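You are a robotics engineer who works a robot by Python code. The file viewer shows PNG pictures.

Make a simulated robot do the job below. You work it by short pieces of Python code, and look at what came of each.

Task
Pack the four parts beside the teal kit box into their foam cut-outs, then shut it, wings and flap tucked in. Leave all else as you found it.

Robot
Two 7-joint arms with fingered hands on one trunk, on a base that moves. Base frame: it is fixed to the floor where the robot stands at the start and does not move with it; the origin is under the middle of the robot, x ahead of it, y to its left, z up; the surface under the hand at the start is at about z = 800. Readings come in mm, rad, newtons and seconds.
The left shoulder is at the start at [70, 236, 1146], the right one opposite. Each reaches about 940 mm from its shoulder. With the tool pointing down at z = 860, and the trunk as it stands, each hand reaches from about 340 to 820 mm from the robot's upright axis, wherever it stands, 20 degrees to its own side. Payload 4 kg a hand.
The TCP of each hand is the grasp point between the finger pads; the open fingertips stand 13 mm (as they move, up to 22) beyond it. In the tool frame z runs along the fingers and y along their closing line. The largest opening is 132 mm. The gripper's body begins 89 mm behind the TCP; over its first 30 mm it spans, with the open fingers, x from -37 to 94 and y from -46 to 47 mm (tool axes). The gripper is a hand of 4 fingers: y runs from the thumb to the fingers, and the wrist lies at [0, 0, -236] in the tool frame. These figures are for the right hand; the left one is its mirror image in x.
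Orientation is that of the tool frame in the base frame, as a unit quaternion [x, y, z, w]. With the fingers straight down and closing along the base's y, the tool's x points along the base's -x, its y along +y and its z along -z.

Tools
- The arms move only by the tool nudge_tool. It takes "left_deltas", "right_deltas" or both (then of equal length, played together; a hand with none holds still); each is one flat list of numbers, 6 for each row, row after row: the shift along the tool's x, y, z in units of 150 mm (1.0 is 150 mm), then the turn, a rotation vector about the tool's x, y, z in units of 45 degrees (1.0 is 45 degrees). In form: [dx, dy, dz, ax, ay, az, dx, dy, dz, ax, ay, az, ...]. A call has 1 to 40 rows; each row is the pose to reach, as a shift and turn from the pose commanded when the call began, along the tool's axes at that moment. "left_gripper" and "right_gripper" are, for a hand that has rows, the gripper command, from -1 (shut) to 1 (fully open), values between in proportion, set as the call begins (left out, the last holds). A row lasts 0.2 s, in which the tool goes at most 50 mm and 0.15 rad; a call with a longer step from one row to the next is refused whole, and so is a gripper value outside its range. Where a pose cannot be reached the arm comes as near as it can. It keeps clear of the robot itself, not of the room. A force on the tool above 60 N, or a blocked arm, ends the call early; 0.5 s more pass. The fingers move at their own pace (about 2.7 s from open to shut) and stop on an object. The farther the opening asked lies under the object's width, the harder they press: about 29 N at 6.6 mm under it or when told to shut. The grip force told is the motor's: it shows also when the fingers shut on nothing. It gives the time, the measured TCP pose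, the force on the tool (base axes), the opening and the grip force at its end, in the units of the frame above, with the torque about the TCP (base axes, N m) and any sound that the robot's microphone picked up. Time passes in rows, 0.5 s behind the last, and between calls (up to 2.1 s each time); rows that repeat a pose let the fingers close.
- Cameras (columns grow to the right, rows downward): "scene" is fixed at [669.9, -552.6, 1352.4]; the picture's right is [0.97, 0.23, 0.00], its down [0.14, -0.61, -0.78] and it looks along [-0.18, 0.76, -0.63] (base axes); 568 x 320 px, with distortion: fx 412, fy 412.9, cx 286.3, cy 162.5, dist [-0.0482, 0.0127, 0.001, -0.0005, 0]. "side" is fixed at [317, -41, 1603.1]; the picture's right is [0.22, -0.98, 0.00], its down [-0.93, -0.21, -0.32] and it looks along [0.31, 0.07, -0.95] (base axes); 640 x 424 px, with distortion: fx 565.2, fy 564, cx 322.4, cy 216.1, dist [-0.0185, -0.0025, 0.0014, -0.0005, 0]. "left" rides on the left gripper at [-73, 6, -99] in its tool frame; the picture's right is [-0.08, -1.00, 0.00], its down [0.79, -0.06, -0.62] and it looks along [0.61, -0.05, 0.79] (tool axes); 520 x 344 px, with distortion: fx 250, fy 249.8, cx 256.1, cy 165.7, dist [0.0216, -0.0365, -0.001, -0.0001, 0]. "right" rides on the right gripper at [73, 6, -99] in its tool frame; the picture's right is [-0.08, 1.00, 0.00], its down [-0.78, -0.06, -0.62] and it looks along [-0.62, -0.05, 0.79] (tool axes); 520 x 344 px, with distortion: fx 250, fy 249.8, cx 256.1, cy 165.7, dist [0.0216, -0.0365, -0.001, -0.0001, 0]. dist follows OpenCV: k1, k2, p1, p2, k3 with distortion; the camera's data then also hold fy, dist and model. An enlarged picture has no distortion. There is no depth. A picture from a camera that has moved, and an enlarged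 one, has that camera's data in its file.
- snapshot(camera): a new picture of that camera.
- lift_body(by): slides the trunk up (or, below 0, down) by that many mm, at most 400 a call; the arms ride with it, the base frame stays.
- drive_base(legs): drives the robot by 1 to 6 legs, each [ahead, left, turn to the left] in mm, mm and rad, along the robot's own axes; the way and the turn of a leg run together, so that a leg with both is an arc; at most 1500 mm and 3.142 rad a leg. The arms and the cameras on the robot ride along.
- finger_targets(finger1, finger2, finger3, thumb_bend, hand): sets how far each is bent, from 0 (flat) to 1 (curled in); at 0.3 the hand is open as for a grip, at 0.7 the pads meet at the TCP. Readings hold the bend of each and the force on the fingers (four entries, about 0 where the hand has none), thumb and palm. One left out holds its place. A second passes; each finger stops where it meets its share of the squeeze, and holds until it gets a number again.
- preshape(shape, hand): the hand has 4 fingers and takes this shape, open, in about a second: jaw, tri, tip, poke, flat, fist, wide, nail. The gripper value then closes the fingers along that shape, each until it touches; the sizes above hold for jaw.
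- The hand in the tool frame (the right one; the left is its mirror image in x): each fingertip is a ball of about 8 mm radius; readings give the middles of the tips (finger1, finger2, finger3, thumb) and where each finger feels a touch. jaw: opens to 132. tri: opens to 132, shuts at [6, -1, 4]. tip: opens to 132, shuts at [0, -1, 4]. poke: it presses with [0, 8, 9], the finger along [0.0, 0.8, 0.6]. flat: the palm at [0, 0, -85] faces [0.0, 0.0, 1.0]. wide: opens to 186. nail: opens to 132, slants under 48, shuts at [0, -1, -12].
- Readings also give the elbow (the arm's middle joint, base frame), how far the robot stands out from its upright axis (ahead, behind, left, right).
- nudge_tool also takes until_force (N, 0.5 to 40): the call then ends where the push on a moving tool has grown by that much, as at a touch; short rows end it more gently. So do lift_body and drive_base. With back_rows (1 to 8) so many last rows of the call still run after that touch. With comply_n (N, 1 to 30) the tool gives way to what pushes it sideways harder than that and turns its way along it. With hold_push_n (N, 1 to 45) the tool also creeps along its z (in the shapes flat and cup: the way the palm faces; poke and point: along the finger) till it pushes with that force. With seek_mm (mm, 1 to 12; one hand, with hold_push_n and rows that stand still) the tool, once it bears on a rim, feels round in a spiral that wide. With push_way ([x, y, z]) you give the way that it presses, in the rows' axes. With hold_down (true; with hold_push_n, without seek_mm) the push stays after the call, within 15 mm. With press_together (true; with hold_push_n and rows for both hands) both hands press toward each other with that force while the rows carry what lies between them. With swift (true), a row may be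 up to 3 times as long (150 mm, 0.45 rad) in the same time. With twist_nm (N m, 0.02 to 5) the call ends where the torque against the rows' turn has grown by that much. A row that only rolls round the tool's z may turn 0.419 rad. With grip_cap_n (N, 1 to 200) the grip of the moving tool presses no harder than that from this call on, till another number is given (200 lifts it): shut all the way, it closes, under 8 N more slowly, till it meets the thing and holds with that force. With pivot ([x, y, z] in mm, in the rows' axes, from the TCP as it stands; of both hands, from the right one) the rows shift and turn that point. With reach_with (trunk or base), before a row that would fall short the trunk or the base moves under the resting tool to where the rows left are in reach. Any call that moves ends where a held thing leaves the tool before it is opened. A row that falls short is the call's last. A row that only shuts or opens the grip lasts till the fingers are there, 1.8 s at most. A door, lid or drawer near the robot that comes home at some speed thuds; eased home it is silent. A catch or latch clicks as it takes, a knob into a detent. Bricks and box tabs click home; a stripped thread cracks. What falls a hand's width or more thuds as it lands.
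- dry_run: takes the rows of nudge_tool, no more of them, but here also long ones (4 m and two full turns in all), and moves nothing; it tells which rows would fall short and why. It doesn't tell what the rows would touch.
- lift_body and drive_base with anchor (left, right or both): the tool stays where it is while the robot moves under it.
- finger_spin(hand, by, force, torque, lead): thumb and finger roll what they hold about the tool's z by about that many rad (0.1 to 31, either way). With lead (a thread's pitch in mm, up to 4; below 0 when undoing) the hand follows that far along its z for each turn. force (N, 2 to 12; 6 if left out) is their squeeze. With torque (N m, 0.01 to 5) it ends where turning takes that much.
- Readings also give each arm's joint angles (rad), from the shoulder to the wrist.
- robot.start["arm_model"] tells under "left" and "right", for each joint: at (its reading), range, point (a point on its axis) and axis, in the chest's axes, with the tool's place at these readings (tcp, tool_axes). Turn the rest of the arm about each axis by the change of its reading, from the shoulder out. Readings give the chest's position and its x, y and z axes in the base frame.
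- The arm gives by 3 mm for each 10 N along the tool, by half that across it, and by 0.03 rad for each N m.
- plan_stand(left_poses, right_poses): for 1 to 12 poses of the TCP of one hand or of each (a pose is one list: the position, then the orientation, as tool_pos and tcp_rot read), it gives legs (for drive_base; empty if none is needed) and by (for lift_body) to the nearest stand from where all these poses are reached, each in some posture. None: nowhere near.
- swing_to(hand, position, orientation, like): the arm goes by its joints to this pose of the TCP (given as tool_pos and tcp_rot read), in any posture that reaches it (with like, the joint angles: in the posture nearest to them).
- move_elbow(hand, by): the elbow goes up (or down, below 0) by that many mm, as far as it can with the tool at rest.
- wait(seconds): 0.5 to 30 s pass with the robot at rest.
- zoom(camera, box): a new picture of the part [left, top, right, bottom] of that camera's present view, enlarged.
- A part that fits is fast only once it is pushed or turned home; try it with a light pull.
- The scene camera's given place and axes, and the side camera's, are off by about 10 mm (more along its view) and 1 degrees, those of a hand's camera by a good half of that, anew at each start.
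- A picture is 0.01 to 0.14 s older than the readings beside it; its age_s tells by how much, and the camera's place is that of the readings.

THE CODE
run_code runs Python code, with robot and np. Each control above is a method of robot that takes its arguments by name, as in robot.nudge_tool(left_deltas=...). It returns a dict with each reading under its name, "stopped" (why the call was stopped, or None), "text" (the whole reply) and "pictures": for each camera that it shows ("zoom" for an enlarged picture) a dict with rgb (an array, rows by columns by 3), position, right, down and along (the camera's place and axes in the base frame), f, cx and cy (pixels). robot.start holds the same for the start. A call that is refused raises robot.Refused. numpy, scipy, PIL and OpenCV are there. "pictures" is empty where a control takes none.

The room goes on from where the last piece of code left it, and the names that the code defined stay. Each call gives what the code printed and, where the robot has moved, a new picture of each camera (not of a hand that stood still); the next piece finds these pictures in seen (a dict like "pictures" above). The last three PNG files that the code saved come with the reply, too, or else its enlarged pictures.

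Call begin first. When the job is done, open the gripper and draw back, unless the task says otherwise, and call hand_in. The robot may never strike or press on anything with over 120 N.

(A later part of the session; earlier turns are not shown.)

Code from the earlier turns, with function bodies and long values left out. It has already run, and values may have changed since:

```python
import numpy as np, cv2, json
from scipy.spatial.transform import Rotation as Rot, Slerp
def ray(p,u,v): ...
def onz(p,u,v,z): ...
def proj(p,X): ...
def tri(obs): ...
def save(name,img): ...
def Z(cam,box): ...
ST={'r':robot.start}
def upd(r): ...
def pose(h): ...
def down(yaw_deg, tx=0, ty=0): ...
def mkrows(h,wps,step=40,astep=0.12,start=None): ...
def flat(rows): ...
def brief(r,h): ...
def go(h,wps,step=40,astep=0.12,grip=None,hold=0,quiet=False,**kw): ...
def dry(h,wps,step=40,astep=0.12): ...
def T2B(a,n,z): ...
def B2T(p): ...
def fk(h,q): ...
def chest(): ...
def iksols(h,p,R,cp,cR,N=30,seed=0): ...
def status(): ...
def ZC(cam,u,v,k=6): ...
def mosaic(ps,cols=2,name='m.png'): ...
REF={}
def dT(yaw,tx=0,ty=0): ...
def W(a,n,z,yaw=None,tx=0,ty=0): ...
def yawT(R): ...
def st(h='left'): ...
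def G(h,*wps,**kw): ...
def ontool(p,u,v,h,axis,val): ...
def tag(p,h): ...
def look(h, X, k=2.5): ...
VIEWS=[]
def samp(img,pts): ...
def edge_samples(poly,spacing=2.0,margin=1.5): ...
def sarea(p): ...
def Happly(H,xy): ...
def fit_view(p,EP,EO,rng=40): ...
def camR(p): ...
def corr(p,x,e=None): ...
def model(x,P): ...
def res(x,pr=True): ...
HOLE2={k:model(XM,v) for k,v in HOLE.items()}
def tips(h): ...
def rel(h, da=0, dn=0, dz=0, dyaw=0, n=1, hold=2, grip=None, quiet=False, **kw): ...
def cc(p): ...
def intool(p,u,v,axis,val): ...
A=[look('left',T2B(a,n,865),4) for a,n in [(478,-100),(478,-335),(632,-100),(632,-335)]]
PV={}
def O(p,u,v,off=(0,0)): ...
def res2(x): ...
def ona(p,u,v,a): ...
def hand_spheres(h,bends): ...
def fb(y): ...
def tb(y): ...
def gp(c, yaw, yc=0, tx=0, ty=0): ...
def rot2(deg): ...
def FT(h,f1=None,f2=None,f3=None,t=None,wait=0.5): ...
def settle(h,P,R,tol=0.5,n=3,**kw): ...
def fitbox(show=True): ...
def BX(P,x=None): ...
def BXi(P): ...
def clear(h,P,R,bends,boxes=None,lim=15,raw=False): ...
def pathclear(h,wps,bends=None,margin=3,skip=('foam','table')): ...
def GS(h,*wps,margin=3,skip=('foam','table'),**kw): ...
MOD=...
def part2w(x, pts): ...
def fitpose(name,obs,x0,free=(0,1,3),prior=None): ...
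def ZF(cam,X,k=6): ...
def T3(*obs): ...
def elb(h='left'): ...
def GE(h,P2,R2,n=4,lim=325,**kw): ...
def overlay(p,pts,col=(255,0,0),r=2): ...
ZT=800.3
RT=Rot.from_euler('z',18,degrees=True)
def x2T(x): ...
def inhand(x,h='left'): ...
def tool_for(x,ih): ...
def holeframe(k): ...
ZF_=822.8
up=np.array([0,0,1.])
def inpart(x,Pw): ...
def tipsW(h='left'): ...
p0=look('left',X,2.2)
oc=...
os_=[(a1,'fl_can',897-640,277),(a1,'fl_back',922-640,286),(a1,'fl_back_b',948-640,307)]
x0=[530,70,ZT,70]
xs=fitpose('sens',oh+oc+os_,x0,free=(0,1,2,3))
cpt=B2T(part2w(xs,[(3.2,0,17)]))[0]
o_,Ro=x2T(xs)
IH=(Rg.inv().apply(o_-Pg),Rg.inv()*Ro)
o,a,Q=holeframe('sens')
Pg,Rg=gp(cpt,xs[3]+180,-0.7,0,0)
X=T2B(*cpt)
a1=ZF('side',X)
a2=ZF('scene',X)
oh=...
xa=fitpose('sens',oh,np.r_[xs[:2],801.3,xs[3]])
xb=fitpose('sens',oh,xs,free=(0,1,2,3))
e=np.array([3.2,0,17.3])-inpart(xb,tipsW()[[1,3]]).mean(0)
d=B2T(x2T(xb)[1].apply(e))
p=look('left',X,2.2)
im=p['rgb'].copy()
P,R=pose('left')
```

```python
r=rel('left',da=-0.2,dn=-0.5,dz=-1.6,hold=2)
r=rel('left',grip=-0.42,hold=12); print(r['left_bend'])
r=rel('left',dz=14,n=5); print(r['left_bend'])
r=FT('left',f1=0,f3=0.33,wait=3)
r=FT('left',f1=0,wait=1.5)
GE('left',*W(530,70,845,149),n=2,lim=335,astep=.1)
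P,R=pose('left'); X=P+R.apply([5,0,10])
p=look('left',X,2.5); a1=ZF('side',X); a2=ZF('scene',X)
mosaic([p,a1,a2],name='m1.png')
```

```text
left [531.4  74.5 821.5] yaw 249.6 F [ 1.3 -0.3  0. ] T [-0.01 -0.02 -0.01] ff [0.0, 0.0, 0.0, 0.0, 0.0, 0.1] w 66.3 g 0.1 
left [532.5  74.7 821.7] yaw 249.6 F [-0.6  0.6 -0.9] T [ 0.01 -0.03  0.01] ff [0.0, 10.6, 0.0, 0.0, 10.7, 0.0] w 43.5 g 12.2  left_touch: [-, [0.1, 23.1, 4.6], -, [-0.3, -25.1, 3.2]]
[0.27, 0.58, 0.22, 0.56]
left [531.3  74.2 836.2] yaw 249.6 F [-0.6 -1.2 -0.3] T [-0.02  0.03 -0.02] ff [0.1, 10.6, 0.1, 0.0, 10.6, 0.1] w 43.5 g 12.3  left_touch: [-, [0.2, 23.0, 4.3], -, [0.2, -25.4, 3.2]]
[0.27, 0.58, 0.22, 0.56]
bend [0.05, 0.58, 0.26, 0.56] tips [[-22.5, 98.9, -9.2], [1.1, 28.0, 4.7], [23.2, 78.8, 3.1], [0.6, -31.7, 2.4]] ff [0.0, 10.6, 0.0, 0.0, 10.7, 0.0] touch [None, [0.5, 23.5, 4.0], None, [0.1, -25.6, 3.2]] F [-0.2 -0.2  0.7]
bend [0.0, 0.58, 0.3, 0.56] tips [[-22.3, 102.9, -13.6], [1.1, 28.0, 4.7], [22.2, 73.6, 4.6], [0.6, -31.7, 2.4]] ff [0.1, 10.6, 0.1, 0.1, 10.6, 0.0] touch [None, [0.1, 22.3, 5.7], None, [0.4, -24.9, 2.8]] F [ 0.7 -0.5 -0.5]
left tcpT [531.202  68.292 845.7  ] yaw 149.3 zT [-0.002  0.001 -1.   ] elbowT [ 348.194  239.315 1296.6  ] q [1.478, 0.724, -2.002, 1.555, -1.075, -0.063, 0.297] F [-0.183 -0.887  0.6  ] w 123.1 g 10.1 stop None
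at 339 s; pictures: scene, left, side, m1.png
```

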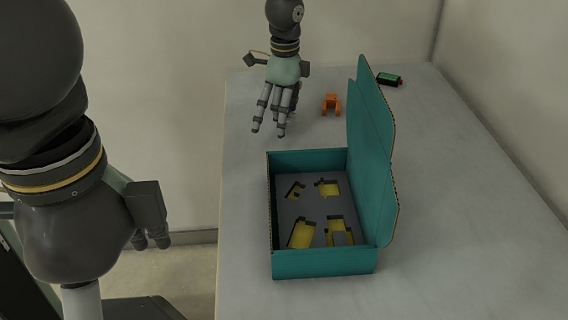

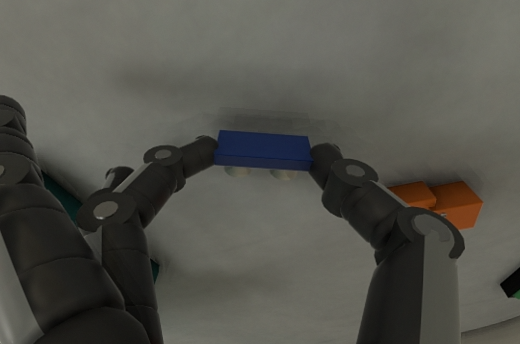

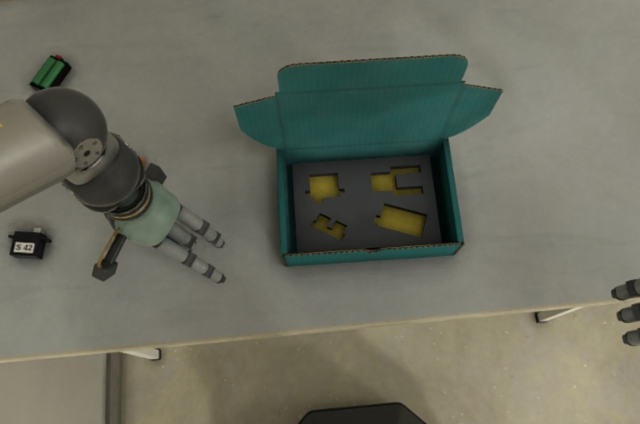

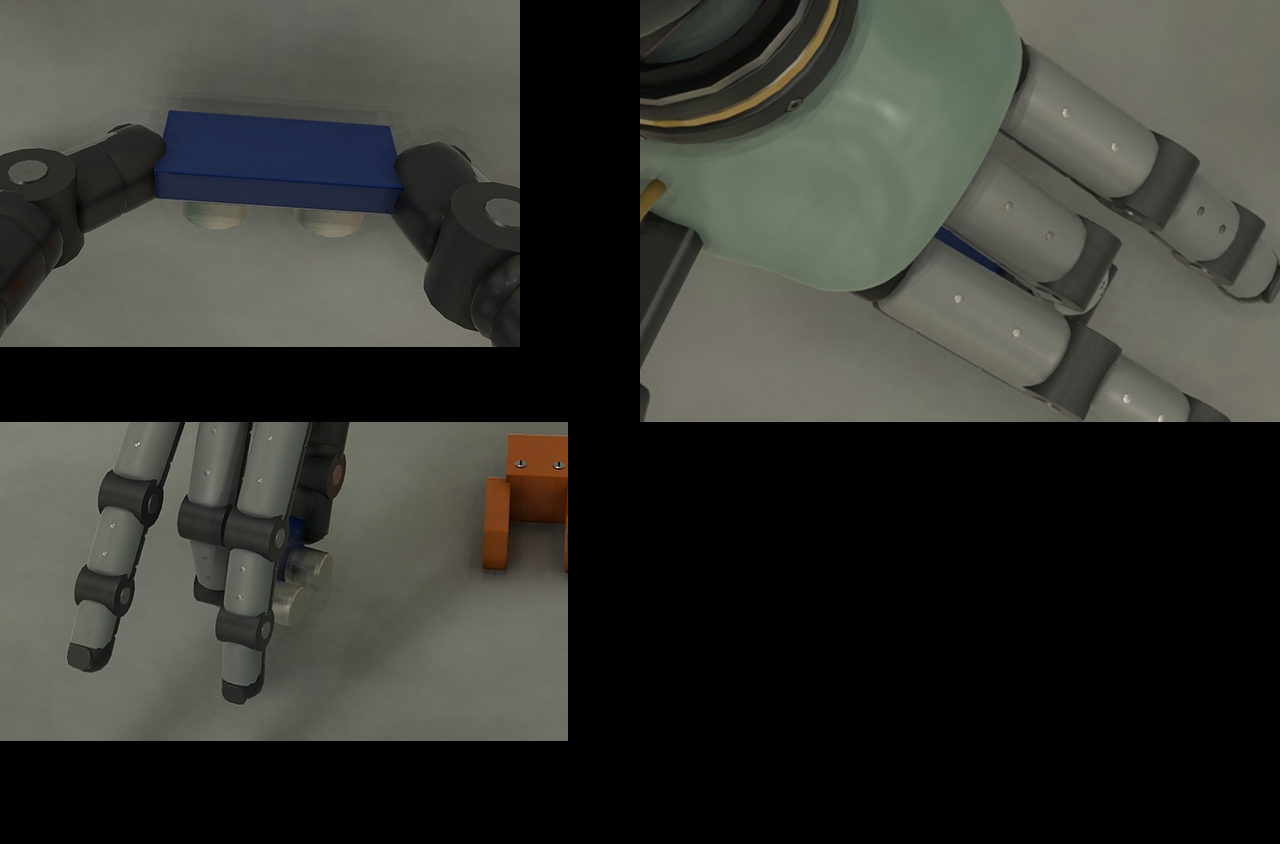

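```python
oh=[(p,'nr_back_b',169,111),(p,'fl_back_b',390,127),(p,'nr_back',157,170),(p,'fl_back',403,187),(p,'nr_can',156,197),(p,'fl_can',397,214),(p,(20.5,-13,15.8),212,230),(p,(20.5,13,15.8),331,238)]
xs=fitpose('sens',oh,[528,70,824,-31],free=range(6))
IH=inhand(xs); print(IH[0])
o,a,Q=holeframe('sens')
Pt,Rt=tool_for([o[0],o[1],ZF_+7,a,0,0],IH); print(B2T(Pt),B2T(Rt.apply([0,0,1])),clear('left',Pt,Rt,ST['r']['left_bend'],lim=10))
```

```text
pose [528.7   77.25 827.34 -30.52   0.78   1.5 ] res [0.51 0.52 0.33 0.26 0.12 0.15 0.32 0.31]
[-6.694 -6.424 18.371]
[ 521.12  -166.466  848.415] [ 0.014 -0.024 -1.   ] []
at 339 s; pictures: none, as the robot has not moved
```

```python
allp=VIEWS+list(PV.values())+A+[p0,p]
for q in allp: print(q['R'].inv().apply(q['position']-q['P']).round(1), np.degrees((q['R'].inv()*Rot.from_matrix(camR(q))).as_rotvec()).round(2))
r=upd(robot.wait(seconds=0.5)); st('left')
```

```text
[-74.8   5.8 -97.7] [-29.06  31.44 -90.66]
[-72.4   6.3 -98.9] [-28.93  31.17 -90.58]
[-73.6   4.9 -98.8] [-28.85  31.33 -90.49]
[-71.7   6.6 -99.1] [-28.9   31.27 -90.7 ]
[-72.    6.2 -99.4] [-29.04  31.26 -90.46]
[-72.7   3.1 -98. ] [-29.01  31.23 -90.55]
[-73.    4.4 -99.9] [-28.96  31.28 -90.56]
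[ -73.     3.9 -100.2] [-29.03  31.3  -90.59]
[ -73.6    5.1 -100.2] [-28.98  31.14 -90.57]
[-73.6   5.7 -98.2] [-28.81  31.22 -90.58]
[-71.8   6.6 -99.8] [-28.98  31.22 -90.64]
[-71.8   6.6 -99.8] [-28.98  31.22 -90.64]
[-71.7   4.8 -98.3] [-28.93  31.4  -90.76]
[-71.7   4.8 -98.3] [-28.93  31.4  -90.76]
[-71.7   4.8 -98.3] [-28.93  31.4  -90.76]
[-71.7   4.8 -98.3] [-28.93  31.4  -90.76]
[ -73.7    6.9 -100. ] [-28.95  31.43 -90.52]
[-74.8   1.3 -99.6] [-28.92  31.28 -90.54]
left tcpT [530.981  68.259 845.6  ] yaw 149.3 zT [ 0.  0. -1.] elbowT [ 348.194  239.315 1296.6  ] q [1.478, 0.724, -2.002, 1.555, -1.077, -0.063, 0.298] F [ 0.563  0.763 -0.9  ] w 123.1 g 10.8 stop None
at 339 s; pictures: scene, side
```

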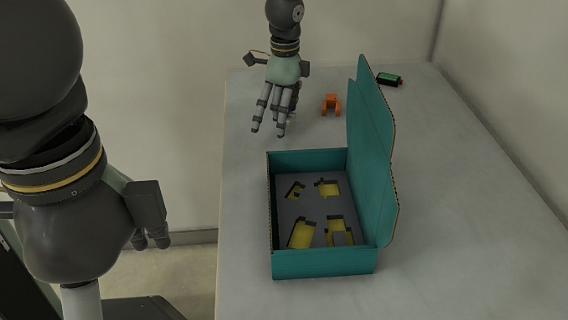

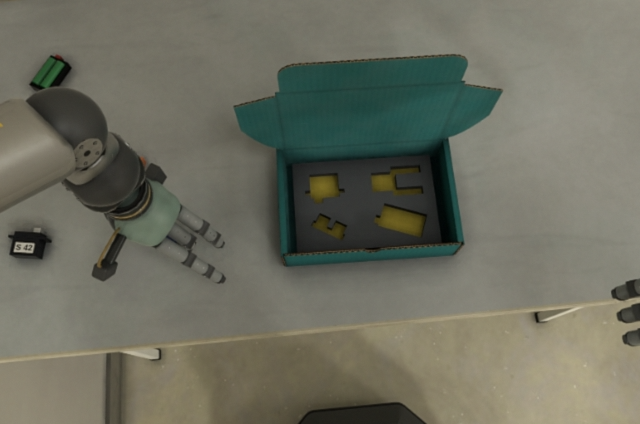

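```python
MR={'left':Rot.from_rotvec(np.radians([-28.95,31.28,-90.59]))}; MP={'left':np.array([-73,5.7,-99.])}
def tag(p,h):
    P,R=pose(h); p['hand']=h; p['P']=P; p['R']=R
    if h in MR:
        p['position']=P+R.apply(MP[h]); p['right'],p['down'],p['along']=(R*MR[h]).as_matrix().T
    return p
tag(p,'left')
xs=fitpose('sens',oh,[528,70,824,-31],free=range(6)); print(inhand(xs)[0])
P,R=pose('left')
xs=fitpose('sens',oh,[528,70,P[2]-20.5,-31,0,0],free=(0,1,3,4,5)); IH=inhand(xs); print(IH[0])
Pt,Rt=tool_for([o[0],o[1],ZF_+7,a,0,0],IH); print(B2T(Pt),B2T(Rt.apply([0,0,1])),clear('left',Pt,Rt,ST['r']['left_bend'],lim=10))
wp=[(P+up*(905-P[2]),Rt),(Pt+up*(905-Pt[2]),Rt)]
r=GS('left',*wp,step=14); assert not r['stopped']
r=GS('left',(Pt,Rt),step=6,until_force=3,hold=1)
print(ST['r']['left_finger forces'])
X=T2B(524,-160,828)
p=look('left',X,2.4); a1=ZF('side',X); a2=ZF('scene',X)
def drawpoly(p,polys,im=None,col=(255,0,0)):
    im=p['rgb'].copy() if im is None else im
    for poly in polys: cv2.polylines(im,[(proj(cc(p),poly)*16).astype(np.int32)],True,col,1,cv2.LINE_AA,4)
    return im
mosaic([p,drawpoly(p,[BX(HOLE2['sens'])]),a1,a2],name='m1.png')
```

```text
pose [527.79  72.5  826.69 -30.47   0.76   1.37] res [0.51 0.52 0.33 0.26 0.12 0.15 0.32 0.31]
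[-4.916 -2.016 18.909]
pose [528.84  72.05 825.1  -30.28   1.01   1.14] res [0.79 0.74 0.03 0.24 0.45 0.47 0.4  0.29]
[-3.779 -2.159 20.5  ]
[ 520.918 -161.244  850.406] [ 0.008 -0.025 -1.   ] []
left tcpT [ 518.009 -160.005  904.8  ] yaw 148.4 zT [ 0.001 -0.031 -1.   ] elbowT [ 410.73   99.76 1308.3 ] q [1.51, 0.283, -1.855, 1.543, -1.236, -0.045, 0.71] F [-0.033  0.221  0.   ] w 123.1 g 10.9 stop None
left tcpT [ 522.056 -159.848  851.2  ] yaw 148.2 zT [ 0.011 -0.023 -1.   ] elbowT [ 409.003   85.706 1278.9  ] q [1.435, 0.241, -1.925, 1.443, -1.145, -0.089, 0.658] F [ 0.445 -0.25  -0.7  ] w 123.1 g 10.4 stop None
[0.0, 10.6, 0.0, 0.1, 10.6, 0.1]
at 348 s; pictures: scene, left, side, m1.png
```

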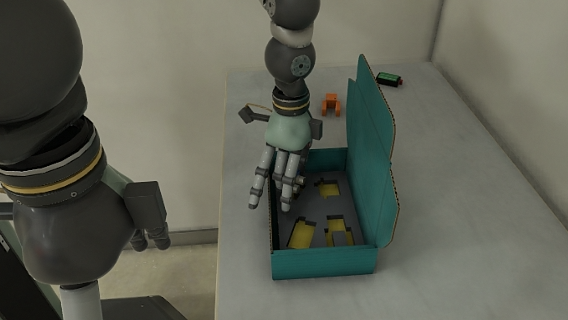

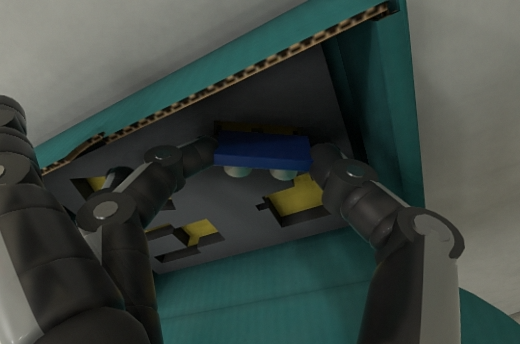

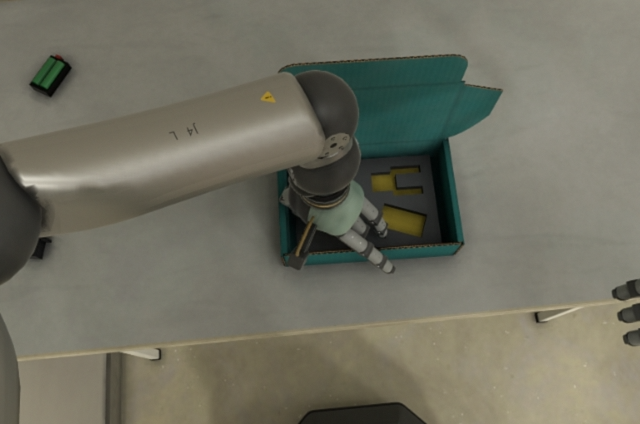

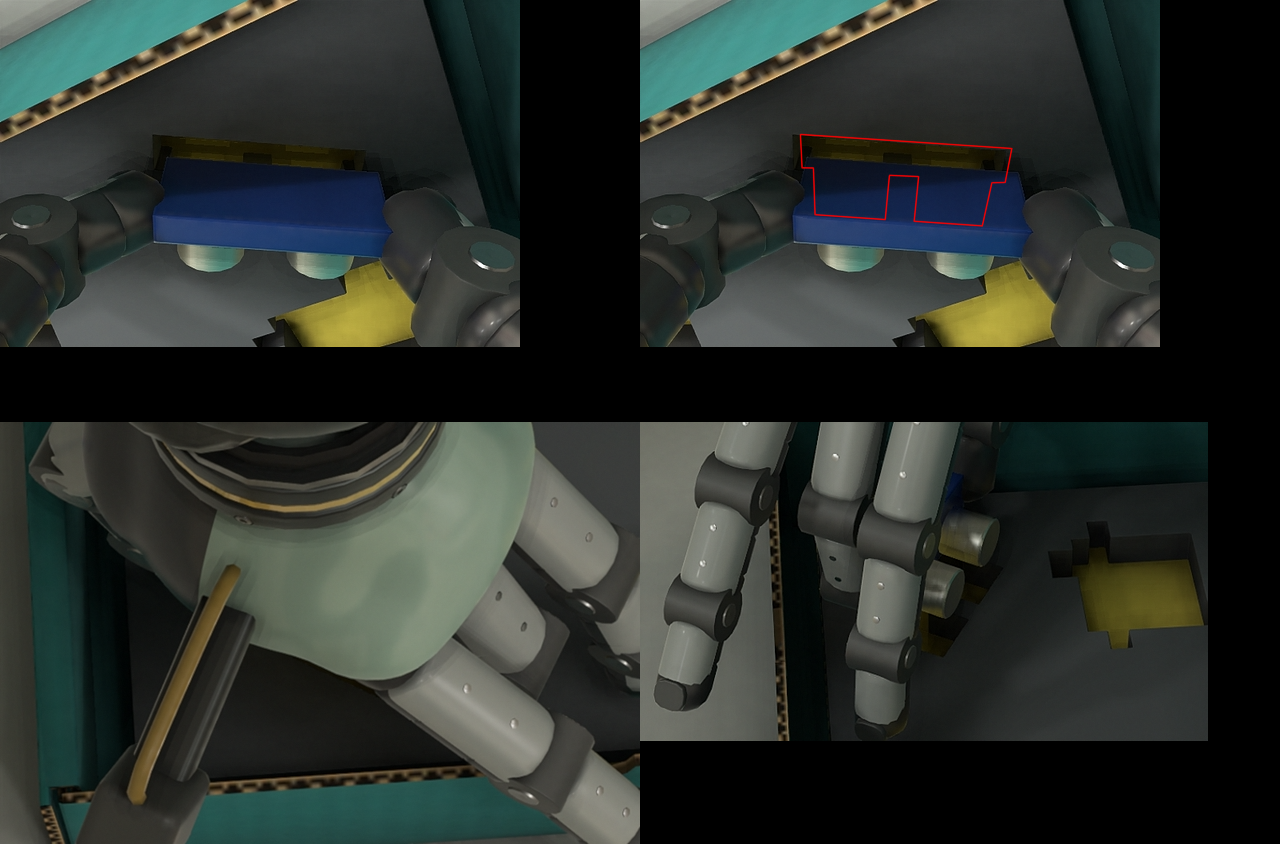

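```python
def partnow(ih,h='left'):
    P,R=pose(h); return P+R.apply(ih[0]), R*ih[1]
def holeerr(p,k,picks,ih,z=None):
    # picks: (index of hole corner,u,v); returns the move (table axes) that puts the part over the hole
    o,a,Q=holeframe(k); H=np.array([B2T(onz(cc(p),u,v,z or ZF_))[:2] for i,u,v in picks]); M=np.array([Q[i] for i,u,v in picks])
    Hc,Mc=H.mean(0),M.mean(0); h_,m_=H-Hc,M-Mc
    a2=np.degrees(np.arctan2(np.sum(m_[:,0]*h_[:,1]-m_[:,1]*h_[:,0]),np.sum(m_*h_))); o2=Hc-rot2(a2)@Mc
    Po,Ro=partnow(ih); e=(RT.inv()*Ro).as_euler('ZXY',degrees=True); Po=B2T(Po)
    dy=(a2-e[0]+180)%360-180
    print('hole',o2.round(1),round(a2,1),'nominal',o.round(1),round(a,1),'scale %.3f'%(np.linalg.norm(h_)/np.linalg.norm(m_)),'| part',Po.round(1),e.round(1),'| move',(o2-Po[:2]).round(1),'yaw',round(dy,1))
    return o2-Po[:2],dy,Po[2]
oh=[(p,'nr_back_b',167,157),(p,'fl_back_b',380,172),(p,'nr_back',154,213),(p,'fl_back',392,230),(p,'nr_can',153,241),(p,'fl_can',387,257)]
P,R=pose('left'); Po,Ro=partnow(IH)
xs=fitpose('sens',oh,np.r_[B2T(Po),(RT.inv()*Ro).as_euler('ZXY',degrees=True)],free=(0,1,3)); IH=inhand(xs); print(IH[0])
d,dy,z=holeerr(p,'sens',[(8,153,134),(9,366,150)],IH)
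r=rel('left',d[0],d[1],-(z-ZF_-2.5),dyaw=dy*0.7,n=3,until_force=2.5)
p=look('left',X,2.4)
def bright(p,g=2.0): return (255*(p['rgb']/255.)**(1/g)).astype(np.uint8)
big=cv2.resize(bright(p,1.7),None,fx=2,fy=2,interpolation=cv2.INTER_CUBIC); save('m1.png',big)
```

```text
pose [ 520.11 -156.36  830.6   -31.21    0.23   -0.1 ] res [0.79 0.92 0.38 0.31 0.84 0.77]
[-3.937 -2.218 20.496]
hole [ 518.6 -159.4] -31.6 nominal [ 519.  -157.9] -31.1 scale 1.010 | part [ 520.1 -156.4  830.6] [-31.2   0.2  -0.1] | move [-1.5 -3. ] yaw -0.4
left [ 522.6 -162.1  845. ] yaw 147.7 F [-0.1  1.  -0.3] T [0.04 0.02 0.  ] ff [0.0, 10.6, 0.1, 0.0, 10.6, 0.0] w 123.1 g 10.4  left_touch: [-, [0.3, 23.4, 4.9], -, [0.1, -25.2, 2.7]]
at 349 s; pictures: scene, left, side, m1.png
```

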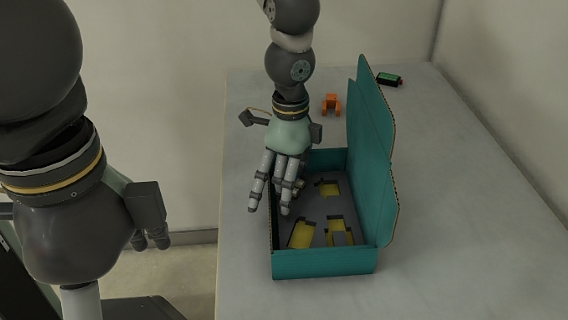

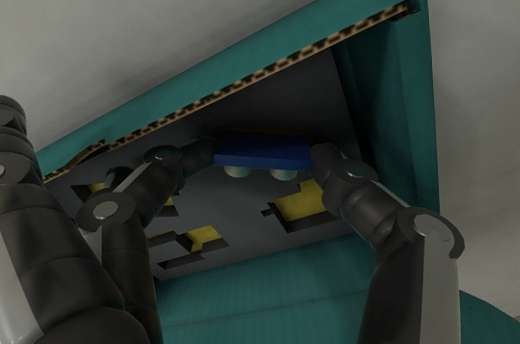

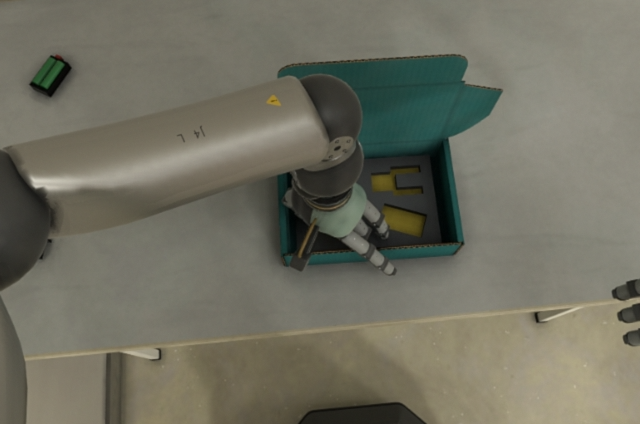

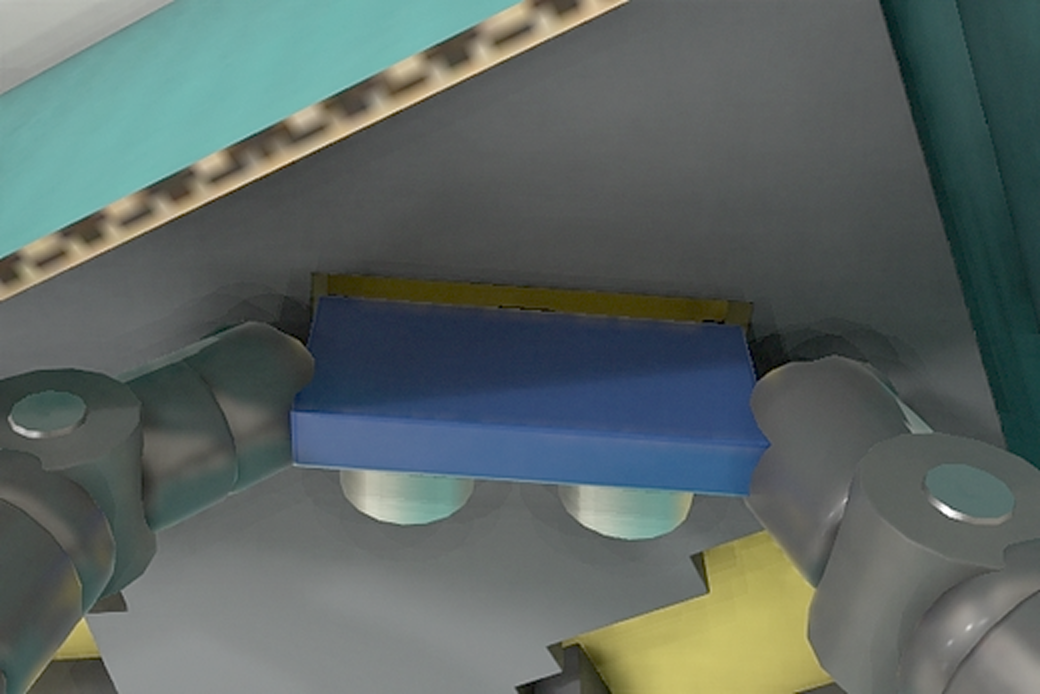

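```python
d,dy,z=holeerr(p,'sens',[(8,312/2,272/2),(9,753/2,303/2)],IH)
r=rel('left',d[0]*.7,d[1]*.7,-1,n=1,hold=1)
r=rel('left',0,0,-9,n=9,hold=0,until_force=2.5); print(B2T(partnow(IH)[0]),tips('left'))
p=look('left',X,2.4); save('m1.png',cv2.resize(bright(p,1.7),None,fx=2,fy=2,interpolation=cv2.INTER_CUBIC))
```

```text
hole [ 520.2 -158.4] -31.8 nominal [ 519.  -157.9] -31.1 scale 1.008 | part [ 520.6 -158.6  824.4] [-31.7   0.2   0. ] | move [-0.5  0.2] yaw -0.2
left [ 522.3 -162.2  845. ] yaw 147.7 F [ 0.  -0.5  0.9] T [-0.01  0.04 -0.02] ff [0.1, 10.6, 0.0, 0.1, 10.6, 0.1] w 123.1 g 10.9  left_touch: [-, [0.8, 23.0, 4.7], -, [0.4, -25.3, 2.6]]
left [ 519.2 -162.6  836.7] yaw 147.7 F [-0.3 -0.   1.4] T [ 0.06 -0.02  0.01] ff [0.1, 10.7, 0.0, 0.0, 12.1, 0.0] w 123.2 g 11.1 stopped in row 9 (left hand): the force on the tool changed by as much as was asked; the commanded pose now lies on the row's line, as far along as the tool got left_touch: [-, [-0.9, 22.4, 5.0], -, [-0.7, -25.8, 5.0]]
[ 517.234 -159.03   816.107] [[ 445.254 -237.431  851.059]
 [ 505.203 -186.948  832.349]
 [ 498.709 -236.761  833.395]
 [ 536.617 -136.152  833.943]]
at 352 s; pictures: scene, left, side, m1.png
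```

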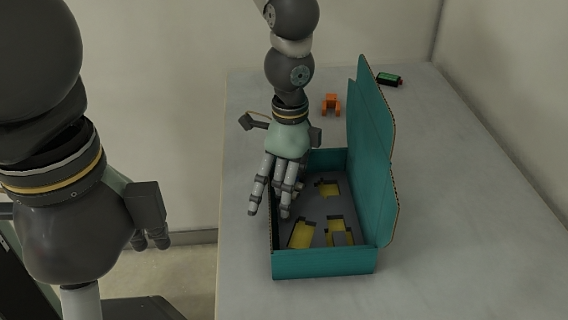

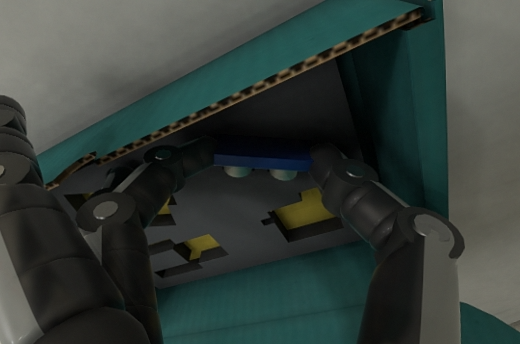

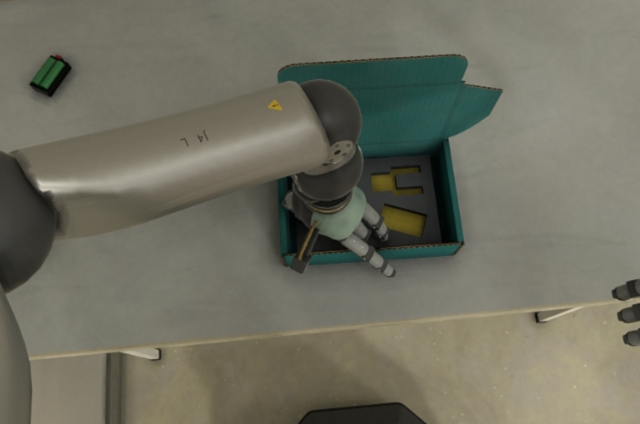

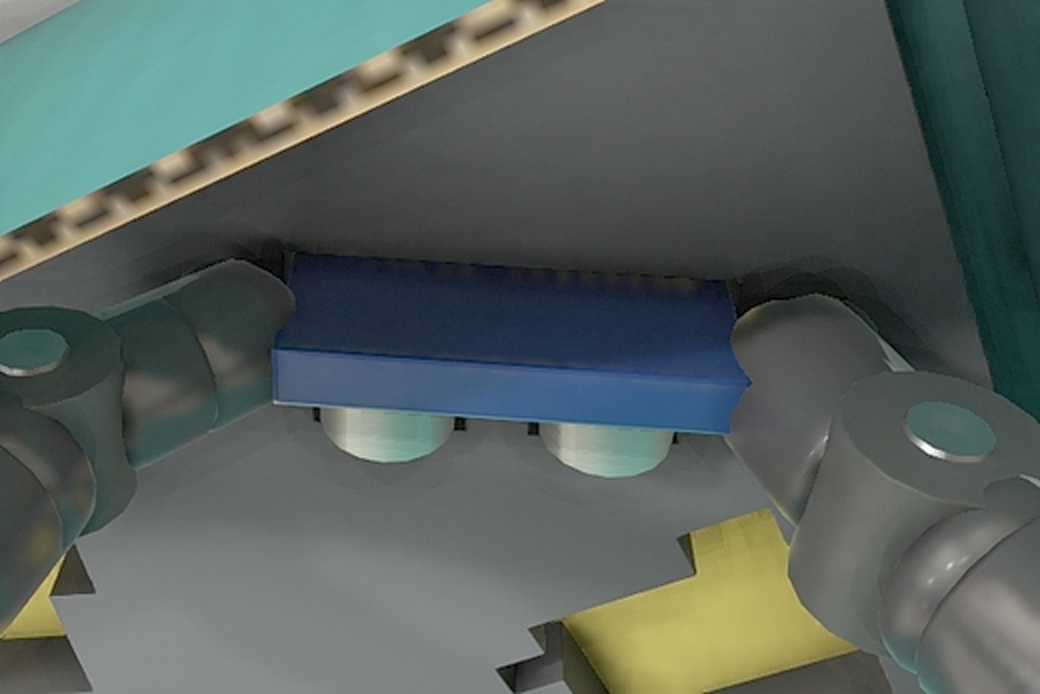

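```python
r=rel('left',dz=0.8,hold=0)
r=FT('left',f2=.525,t=.52,wait=2)
r=rel('left',dz=15,n=5,until_force=2.5)
r=rel('left',dz=50,n=5)
p=look('left',X,3); a2=ZF('scene',X)
mosaic([bright(p,1.4),a2],name='m1.png')
```

```text
left [ 519.6 -163.2  838.2] yaw 147.7 F [-0.3 -0.7 -0.1] T [0.02 0.03 0.02] ff [0.0, 10.7, 0.0, 0.0, 10.7, 0.1] w 123.2 g 11.5  left_touch: [-, [-0.4, 23.0, 4.7], -, [0.0, -24.4, 3.3]]
bend [0.0, 0.52, 0.33, 0.52] tips [[-22.3, 102.9, -13.6], [-0.3, 37.6, 4.9], [23.5, 68.9, 5.3], [0.5, -40.7, 2.8]] ff [0.0, 0.0, 0.0, 0.0, 0.0, 0.0] touch None F [-0.2 -0.3 -0.2]
left [ 521.5 -162.7  853.2] yaw 147.7 F [-0.1 -0.4  0.2] T [-0.    0.03  0.01] ff [0.0, 0.1, 0.0, 0.0, 0.0, 0.1] w 131.2 g 0.2 
left [ 521.5 -162.5  904. ] yaw 147.7 F [ 0.2  0.3 -0.7] T [-0.01 -0.03  0.  ] ff [0.0, 0.1, 0.0, 0.0, 0.1, 0.0] w 131.1 g 0.1
at 359 s; pictures: scene, left, side, m1.png
```

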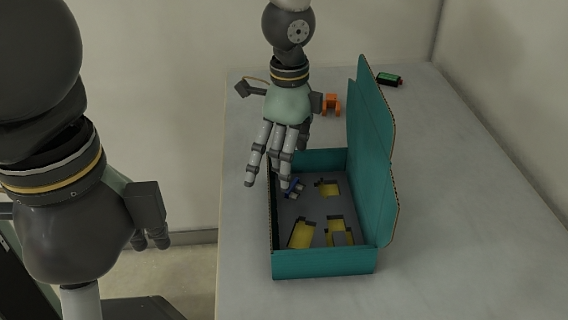

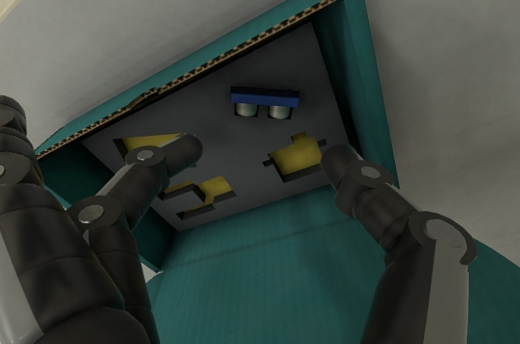

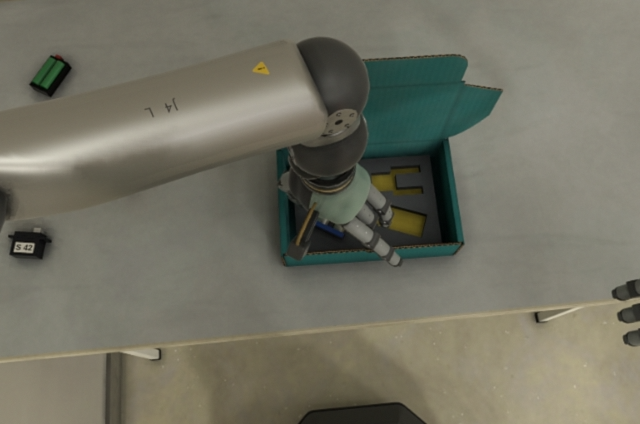

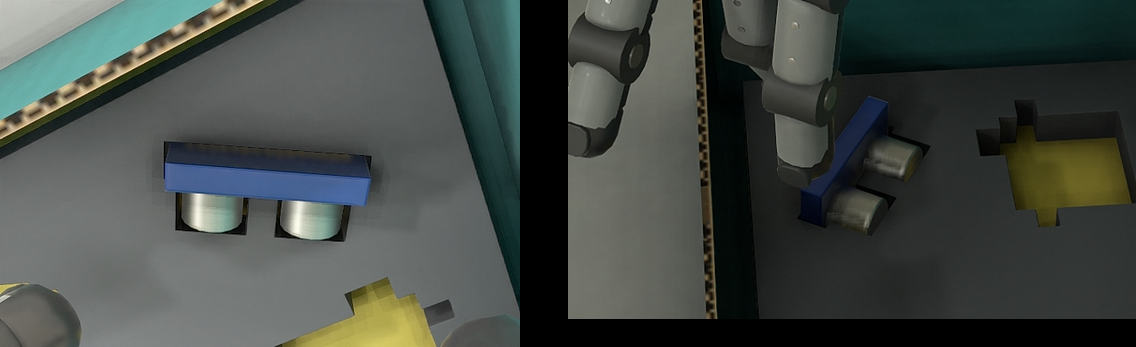

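```python
GS('left',W(510,-100,930,140),W(520,60,900,90))
q=REF['servo_sd']
for nm,uv in [('nl',(54,274)),('nr',(214,284)),('fl',(88,134)),('fr',(247,143)),('tabL',(47,169)),('tabL2',(51,155))]: print(nm,B2T(onz(cc(q),*uv,823)))
T3((q,54,274),(REF['servo_sc'],242,122)); T3((q,214,284),(REF['servo_sc'],237,163)); T3((q,247,143),(REF['servo_sc'],316,164));T3((q,88,134),(REF['servo_sc'],319,123)); T3((q,253,303),(REF['servo_sc'],237,201))
o,a,Q=holeframe('servo')
for tx,ty,yc in ((0,20,0),(3,20,0),(5,20,0),(0,20,-10)):
  for ins in (2,5):
    c=o+rot2(a)@[-3,0]; P_,R_=gp((c[0],c[1],ZF_-ins+16.5),a,yc-0.7,tx,ty); print(tx,ty,yc,ins,clear('left',P_,R_,[0,fb(yc+27),0,tb(yc-28)],lim=10))
Pg,Rg=gp((543,276,ZT+16.5),-9,-0.7,3,20)
dry('left',[W(530,200,880,20),(Pg+[0,0,40],Rg),(Pg,Rg)])
```

```text
left tcpT [516.783  59.834 898.2  ] yaw 90.2 zT [ 0.004 -0.002 -1.   ] elbowT [ 346.247  245.941 1348.   ] q [1.677, 0.738, -2.133, 1.721, -1.07, 0.003, -0.6] F [-1.013  0.119 -0.8  ] w 131.1 g 0.0 stop None
nl [529.291 300.168 823.   ]
nr [523.055 261.633 823.   ]
fl [564.285 294.571 823.   ]
fr [558.223 255.766 823.   ]
tabL [556.207 303.859 823.   ]
tabL2 [559.722 303.16  823.   ]
[528.8 299.8 823.5] [0.3 0.3]
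[523.4 261.9 822.5] [0.15 0.15]
[558.7 256.  822.7] [0.39 0.39]
[564.2 294.4 823.4] [0.02 0.02]
[523.  261.2 803.5] [0.15 0.15]
0 20 0 2 [('left/th', 1.6), ('foam/f2tip', 5.5), ('foam/thtip', 4.5)]
0 20 0 5 [('left/th', 0.1), ('foam/f2tip', 2.5), ('foam/thtip', 1.5)]
3 20 0 2 [('left/th', 4.5), ('foam/f1tip', 9.4), ('foam/f2tip', 4.2), ('foam/thtip', 5.8)]
3 20 0 5 [('left/th', 3.0), ('foam/f1tip', 6.4), ('foam/f2tip', 1.2), ('foam/thtip', 2.8)]
5 20 0 2 [('left/th', 6.3), ('foam/f1tip', 5.9), ('foam/f2tip', 3.3), ('foam/thtip', 6.6)]
5 20 0 5 [('left/th', 5.1), ('foam/f1tip', 2.9), ('foam/f2tip', 0.3), ('foam/thtip', 3.6)]
0 20 -10 2 [('left/th', 7.6), ('foam/f2tip', 5.5), ('foam/thtip', 4.5)]
0 20 -10 5 [('left/th', 6.3), ('foam/f2tip', 2.5), ('foam/thtip', 1.5)]
left hand would fall short: row 17, 18 (row 17: joint 3, 7 at its end (1 is at the shoulder); short by 5.0 mm and 0.035 rad; another posture of the arm reaches the last pose; with reach_with the robot looks for a place from which the rows are in reach)
left fingertips at the last pose, as now bent (base frame): [[442.0, 538.0, 820.0], [426.0, 468.0, 814.0], [399.0, 496.0, 821.0], [440.0, 392.0, 820.0]]
at 361 s; pictures: scene, left, side
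```

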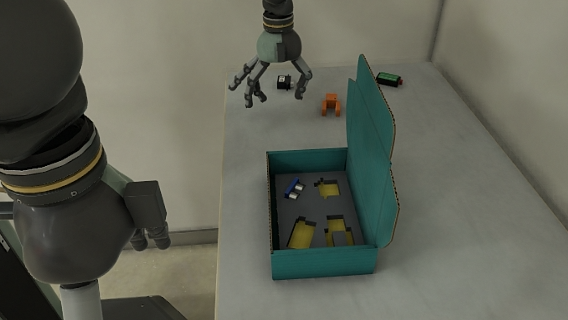

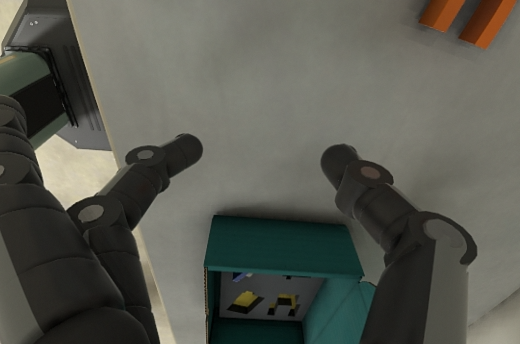

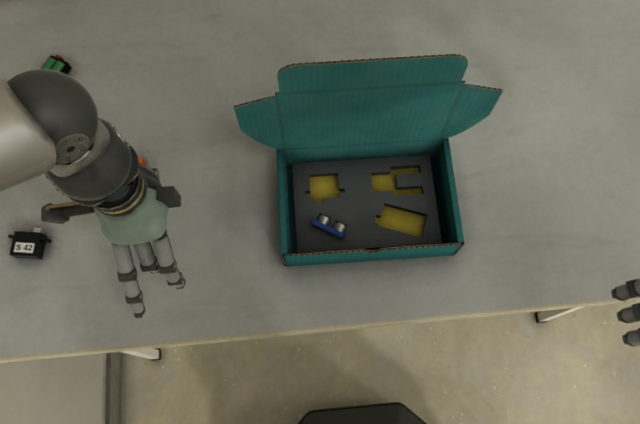

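```python
r=upd(robot.preshape(shape='tip',hand='left'))
r=rel('left',grip=-0.05,hold=3,quiet=True)
GE('left',*W(535,150,880,171),n=2,lim=335)
xs=np.array([543.7,278,801.3,-9,0,0])
cpt=B2T(part2w(xs,[(-3,0,14)]))[0]
Pg,Rg=gp(cpt,171,-0.7,0,0)
GE('left',Pg+[0,0,35],Rg,n=4,lim=330,step=15)
X=T2B(*cpt)
p=look('left',X,2.6); save('m1.png',cv2.resize(bright(p,1.7),None,fx=2,fy=2,interpolation=cv2.INTER_CUBIC))
```

```text
left tcpT [536.848 149.418 880.6  ] yaw 171.3 zT [ 0.008  0.006 -1.   ] elbowT [ 312.855  282.972 1313.6  ] q [1.524, 0.887, -1.96, 1.543, -1.14, -0.028, 0.508] F [-0.219 -0.35  -0.1  ] w 62.8 g 0.1 stop None
left tcpT [539.879 279.13  855.5  ] yaw 171.1 zT [-0.007 -0.002 -1.   ] elbowT [ 285.105  301.767 1303.8  ] q [1.47, 0.972, -1.995, 1.241, -1.072, 0.108, 0.154] F [-0.259  0.82  -0.2  ] w 62.8 g 0.1 stop None
at 373 s; pictures: scene, left, side, m1.png
```

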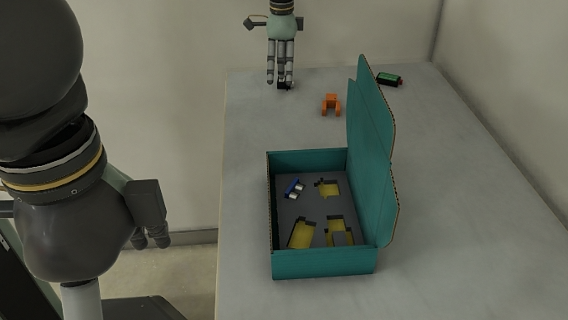

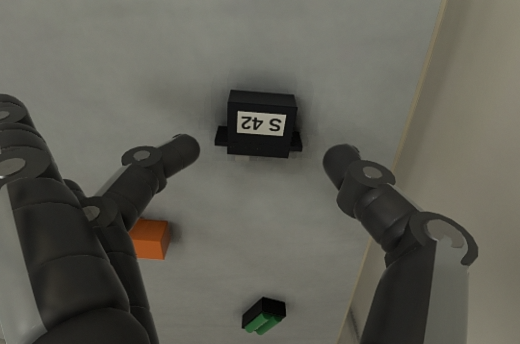

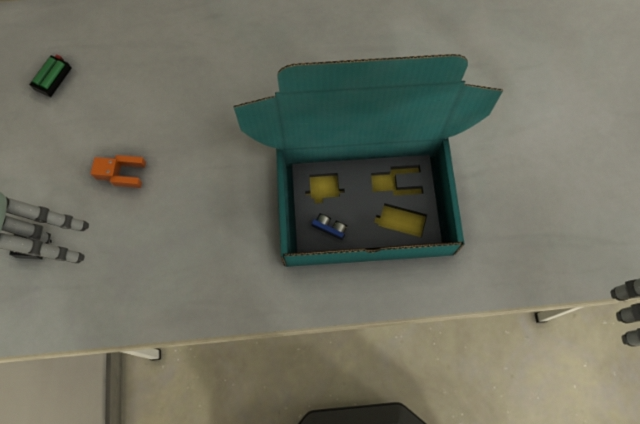

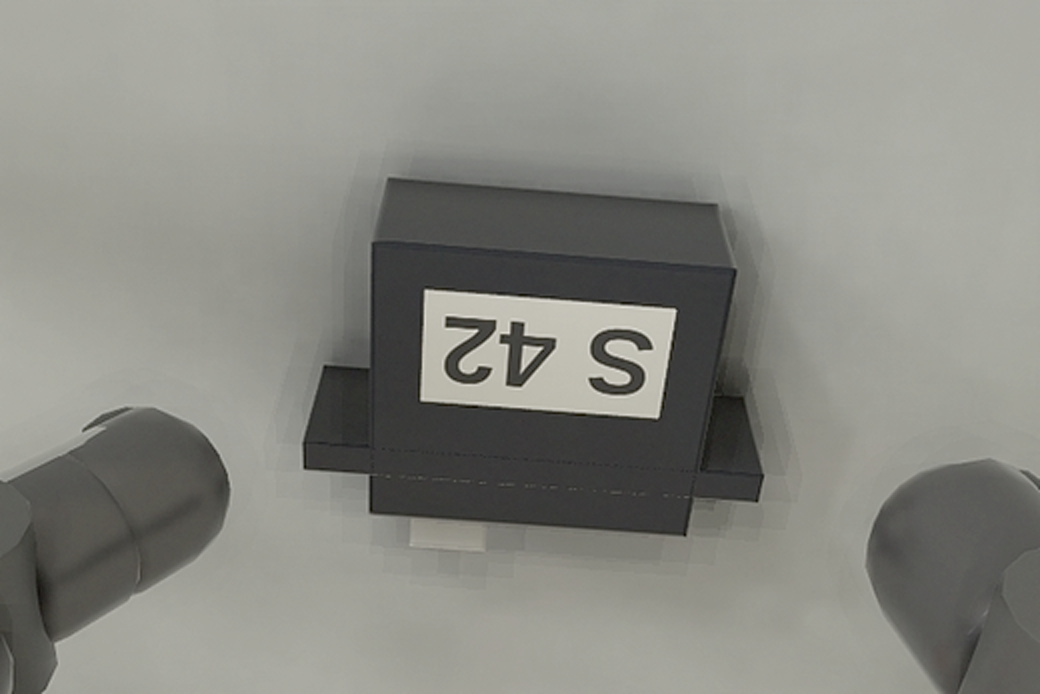

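```python
def servo_mod(H): return {'mm':(-17.8,-19.6,H),'mp':(-17.8,19.6,H),'pm':(17.8,-19.6,H),'pp':(17.8,19.6,H),'mm_b':(-17.8,-19.6,0),'mp_b':(-17.8,19.6,0),'pm_b':(17.8,-19.6,0),'pp_b':(17.8,19.6,0)}
oh=[(p,k,u/2,v/2) for k,u,v in [('mm',371,241),('mp',737,268),('pm',369,513),('pp',687,536),('mm_b',388,177),('mp_b',718,204)]]
for H in (19,20,21,22):
    MOD['servo']=servo_mod(H); xs=fitpose('servo',oh,[543,278,801,-9],free=(0,1,2,3))
MOD['servo']=servo_mod(20); xs=fitpose('servo',oh,[543,278,801,-9],free=(0,1,2,3))
for nm,uv in dict(l1=(425,289),l2=(677,308),l3=(420,401),l4=(659,419),t1=(303,441),t2=(304,469),t3=(763,474),t4=(758,502)).items():
    MOD['servo'][nm]=inpart(xs,onz(cc(p),uv[0]/2,uv[1]/2,xs[2]+20))[0]; print(nm,MOD['servo'][nm])
cpt=B2T(part2w(xs,[(-3,0,14)]))[0]; cpt[2]=815.5
Pg,Rg=gp(cpt,xs[3]+180,-0.7,0,0)
r=GS('left',(Pg,Rg),step=6,hold=2,until_force=3); print(tips('left'))
r=rel('left',grip=-0.55,hold=12); print(r['left_bend'])
r=rel('left',dz=16,n=4)
```

```text
pose [541.22 279.27 806.11  -8.96   0.     0.  ] res [0.15 0.08 0.24 0.17 0.12 0.24]
pose [541.44 279.26 804.94  -8.97   0.     0.  ] res [0.19 0.22 0.32 0.24 0.36 0.5 ]
pose [541.66 279.24 803.77  -8.99   0.     0.  ] res [0.3  0.35 0.41 0.32 0.61 0.76]
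pose [541.88 279.23 802.59  -9.     0.     0.  ] res [0.43 0.49 0.49 0.4  0.85 1.03]
pose [541.44 279.26 804.94  -8.97   0.     0.  ] res [0.19 0.22 0.32 0.24 0.36 0.5 ]
l1 [-12.825 -13.846  20.   ]
l2 [-12.85   13.896  20.   ]
l3 [  1.19 -13.96  20.  ]
l4 [ 1.267 13.915 20.   ]
t1 [  7.748 -27.609  20.   ]
t2 [ 11.682 -27.581  20.   ]
t3 [ 7.768 27.416 20.   ]
t4 [11.818 27.577 20.   ]
left tcpT [539.468 279.158 821.   ] yaw 171.1 zT [ 0.     0.002 -1.   ] elbowT [ 293.974  295.731 1289.2  ] q [1.424, 0.934, -2.047, 1.196, -0.979, 0.119, 0.168] F [0.252 0.128 0.3  ] w 62.8 g 0.1 stop None
[[501.101 180.699 833.291]
 [533.509 240.626 816.122]
 [546.994 178.346 830.207]
 [545.877 319.257 817.381]]
left [539.4 279.3 820.9] yaw 171.1 F [-0.2  1.1  0.1] T [-0.01  0.    0.01] ff [0.1, 10.8, 0.0, 0.0, 10.8, 0.0] w 36.5 g 12.2  left_touch: [-, [-0.1, 18.8, 4.7], -, [-0.2, -21.3, 3.1]]
[0.26, 0.6, 0.17, 0.58]
left [540.  278.9 836.3] yaw 171.1 F [ 0.2 -0.8 -0.9] T [0.01 0.03 0.01] ff [0.0, 10.8, 0.0, 0.0, 10.9, 0.0] w 36.5 g 11.6  left_touch: [-, [-0.1, 18.7, 5.2], -, [0.6, -21.4, 2.5]]
at 379 s; pictures: scene, left, side
```

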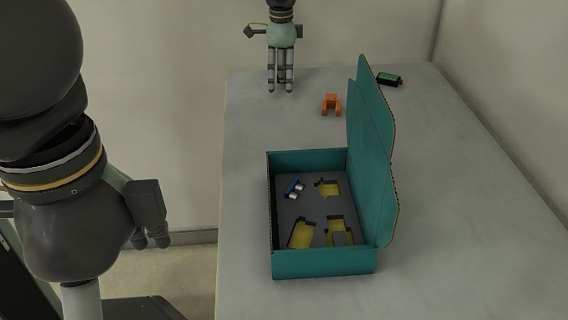

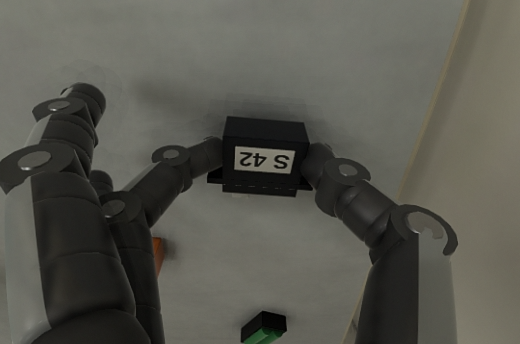

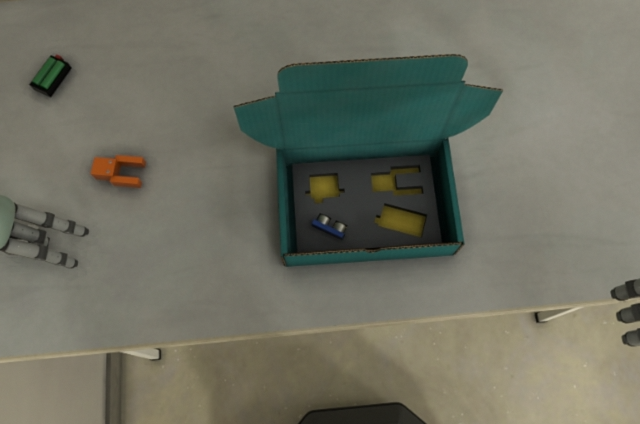

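```python
MOD['servo']={k:np.array(v)*[1.018,1.018,19.6/20] for k,v in MOD['servo'].items()}
GE('left',*W(510,70,845,200),n=3,lim=330,step=18)
GE('left',*W(520,40,840,255),n=1,lim=330,step=18,astep=.1)
r=rel('left',dz=-13,n=3,hold=0,quiet=True)
r=rel('left',dz=-10,n=8,hold=0,until_force=2.5)
r=rel('left',grip=-0.05,hold=10)
r=rel('left',dz=45,n=4,hold=0)
GS('left',W(520,40,866,165),W(520,45,866,75,3,20),astep=.14)
X=T2B(520,40,812)
p=look('left',X,2.6); a1=ZF('side',X); a2=ZF('scene',X)
mosaic([bright(p,1.7),bright(a1,1.7),bright(a2,1.7)],name='m1.png')
```

```text
left tcpT [507.8   68.43 844.1 ] yaw 199.9 zT [-0.002 -0.002 -1.   ] elbowT [ 330.451  256.225 1275.9  ] q [1.375, 0.789, -1.855, 1.625, -1.152, -0.159, 1.171] F [ 0.311  0.635 -0.3  ] w 36.5 g 12.1 stop None
left tcpT [520.821  40.226 840.1  ] yaw 255.1 zT [ 0.004  0.    -1.   ] elbowT [ 339.262  237.065 1252.7  ] q [1.29, 0.724, -1.71, 1.567, -1.236, -0.215, 2.133] F [-0.661 -0.416 -0.5  ] w 36.5 g 12.0 stop None
left [521.8  39.9 818.3] yaw 254.8 F [ 0.5  0.8 -1.7] T [-0.02  0.02  0.01] ff [0.1, 10.9, 0.0, 0.0, 11.1, 0.0] w 36.5 g 11.7 stopped in row 8 (left hand): the force on the tool changed by as much as was asked; the commanded pose now lies on the row's line, as far along as the tool got left_touch: [-, [0.6, 19.0, 5.2], -, [0.2, -21.4, 3.3]]
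left [521.9  39.9 818.4] yaw 254.8 F [-0.5 -0.8 -0.9] T [0.   0.01 0.01] ff [0.0, 0.0, 0.1, 0.0, 0.0, 0.0] w 62.1 g 0.1 
left [520.5  40.  865.1] yaw 254.8 F [-1.1  0.1  1.1] T [-0.03  0.02  0.03] ff [0.0, 0.0, 0.1, 0.0, 0.0, 0.0] w 62.1 g 0.1 
left tcpT [520.295  47.021 865.9  ] yaw 76.3 zT [-0.042 -0.347 -0.937] elbowT [ 317.402  279.813 1307.4  ] q [1.538, 0.867, -2.073, 1.581, -0.834, 0.265, -1.079] F [ 0.345  0.414 -0.8  ] w 62.1 g 0.1 stop None
at 399 s; pictures: scene, left, side, m1.png
```

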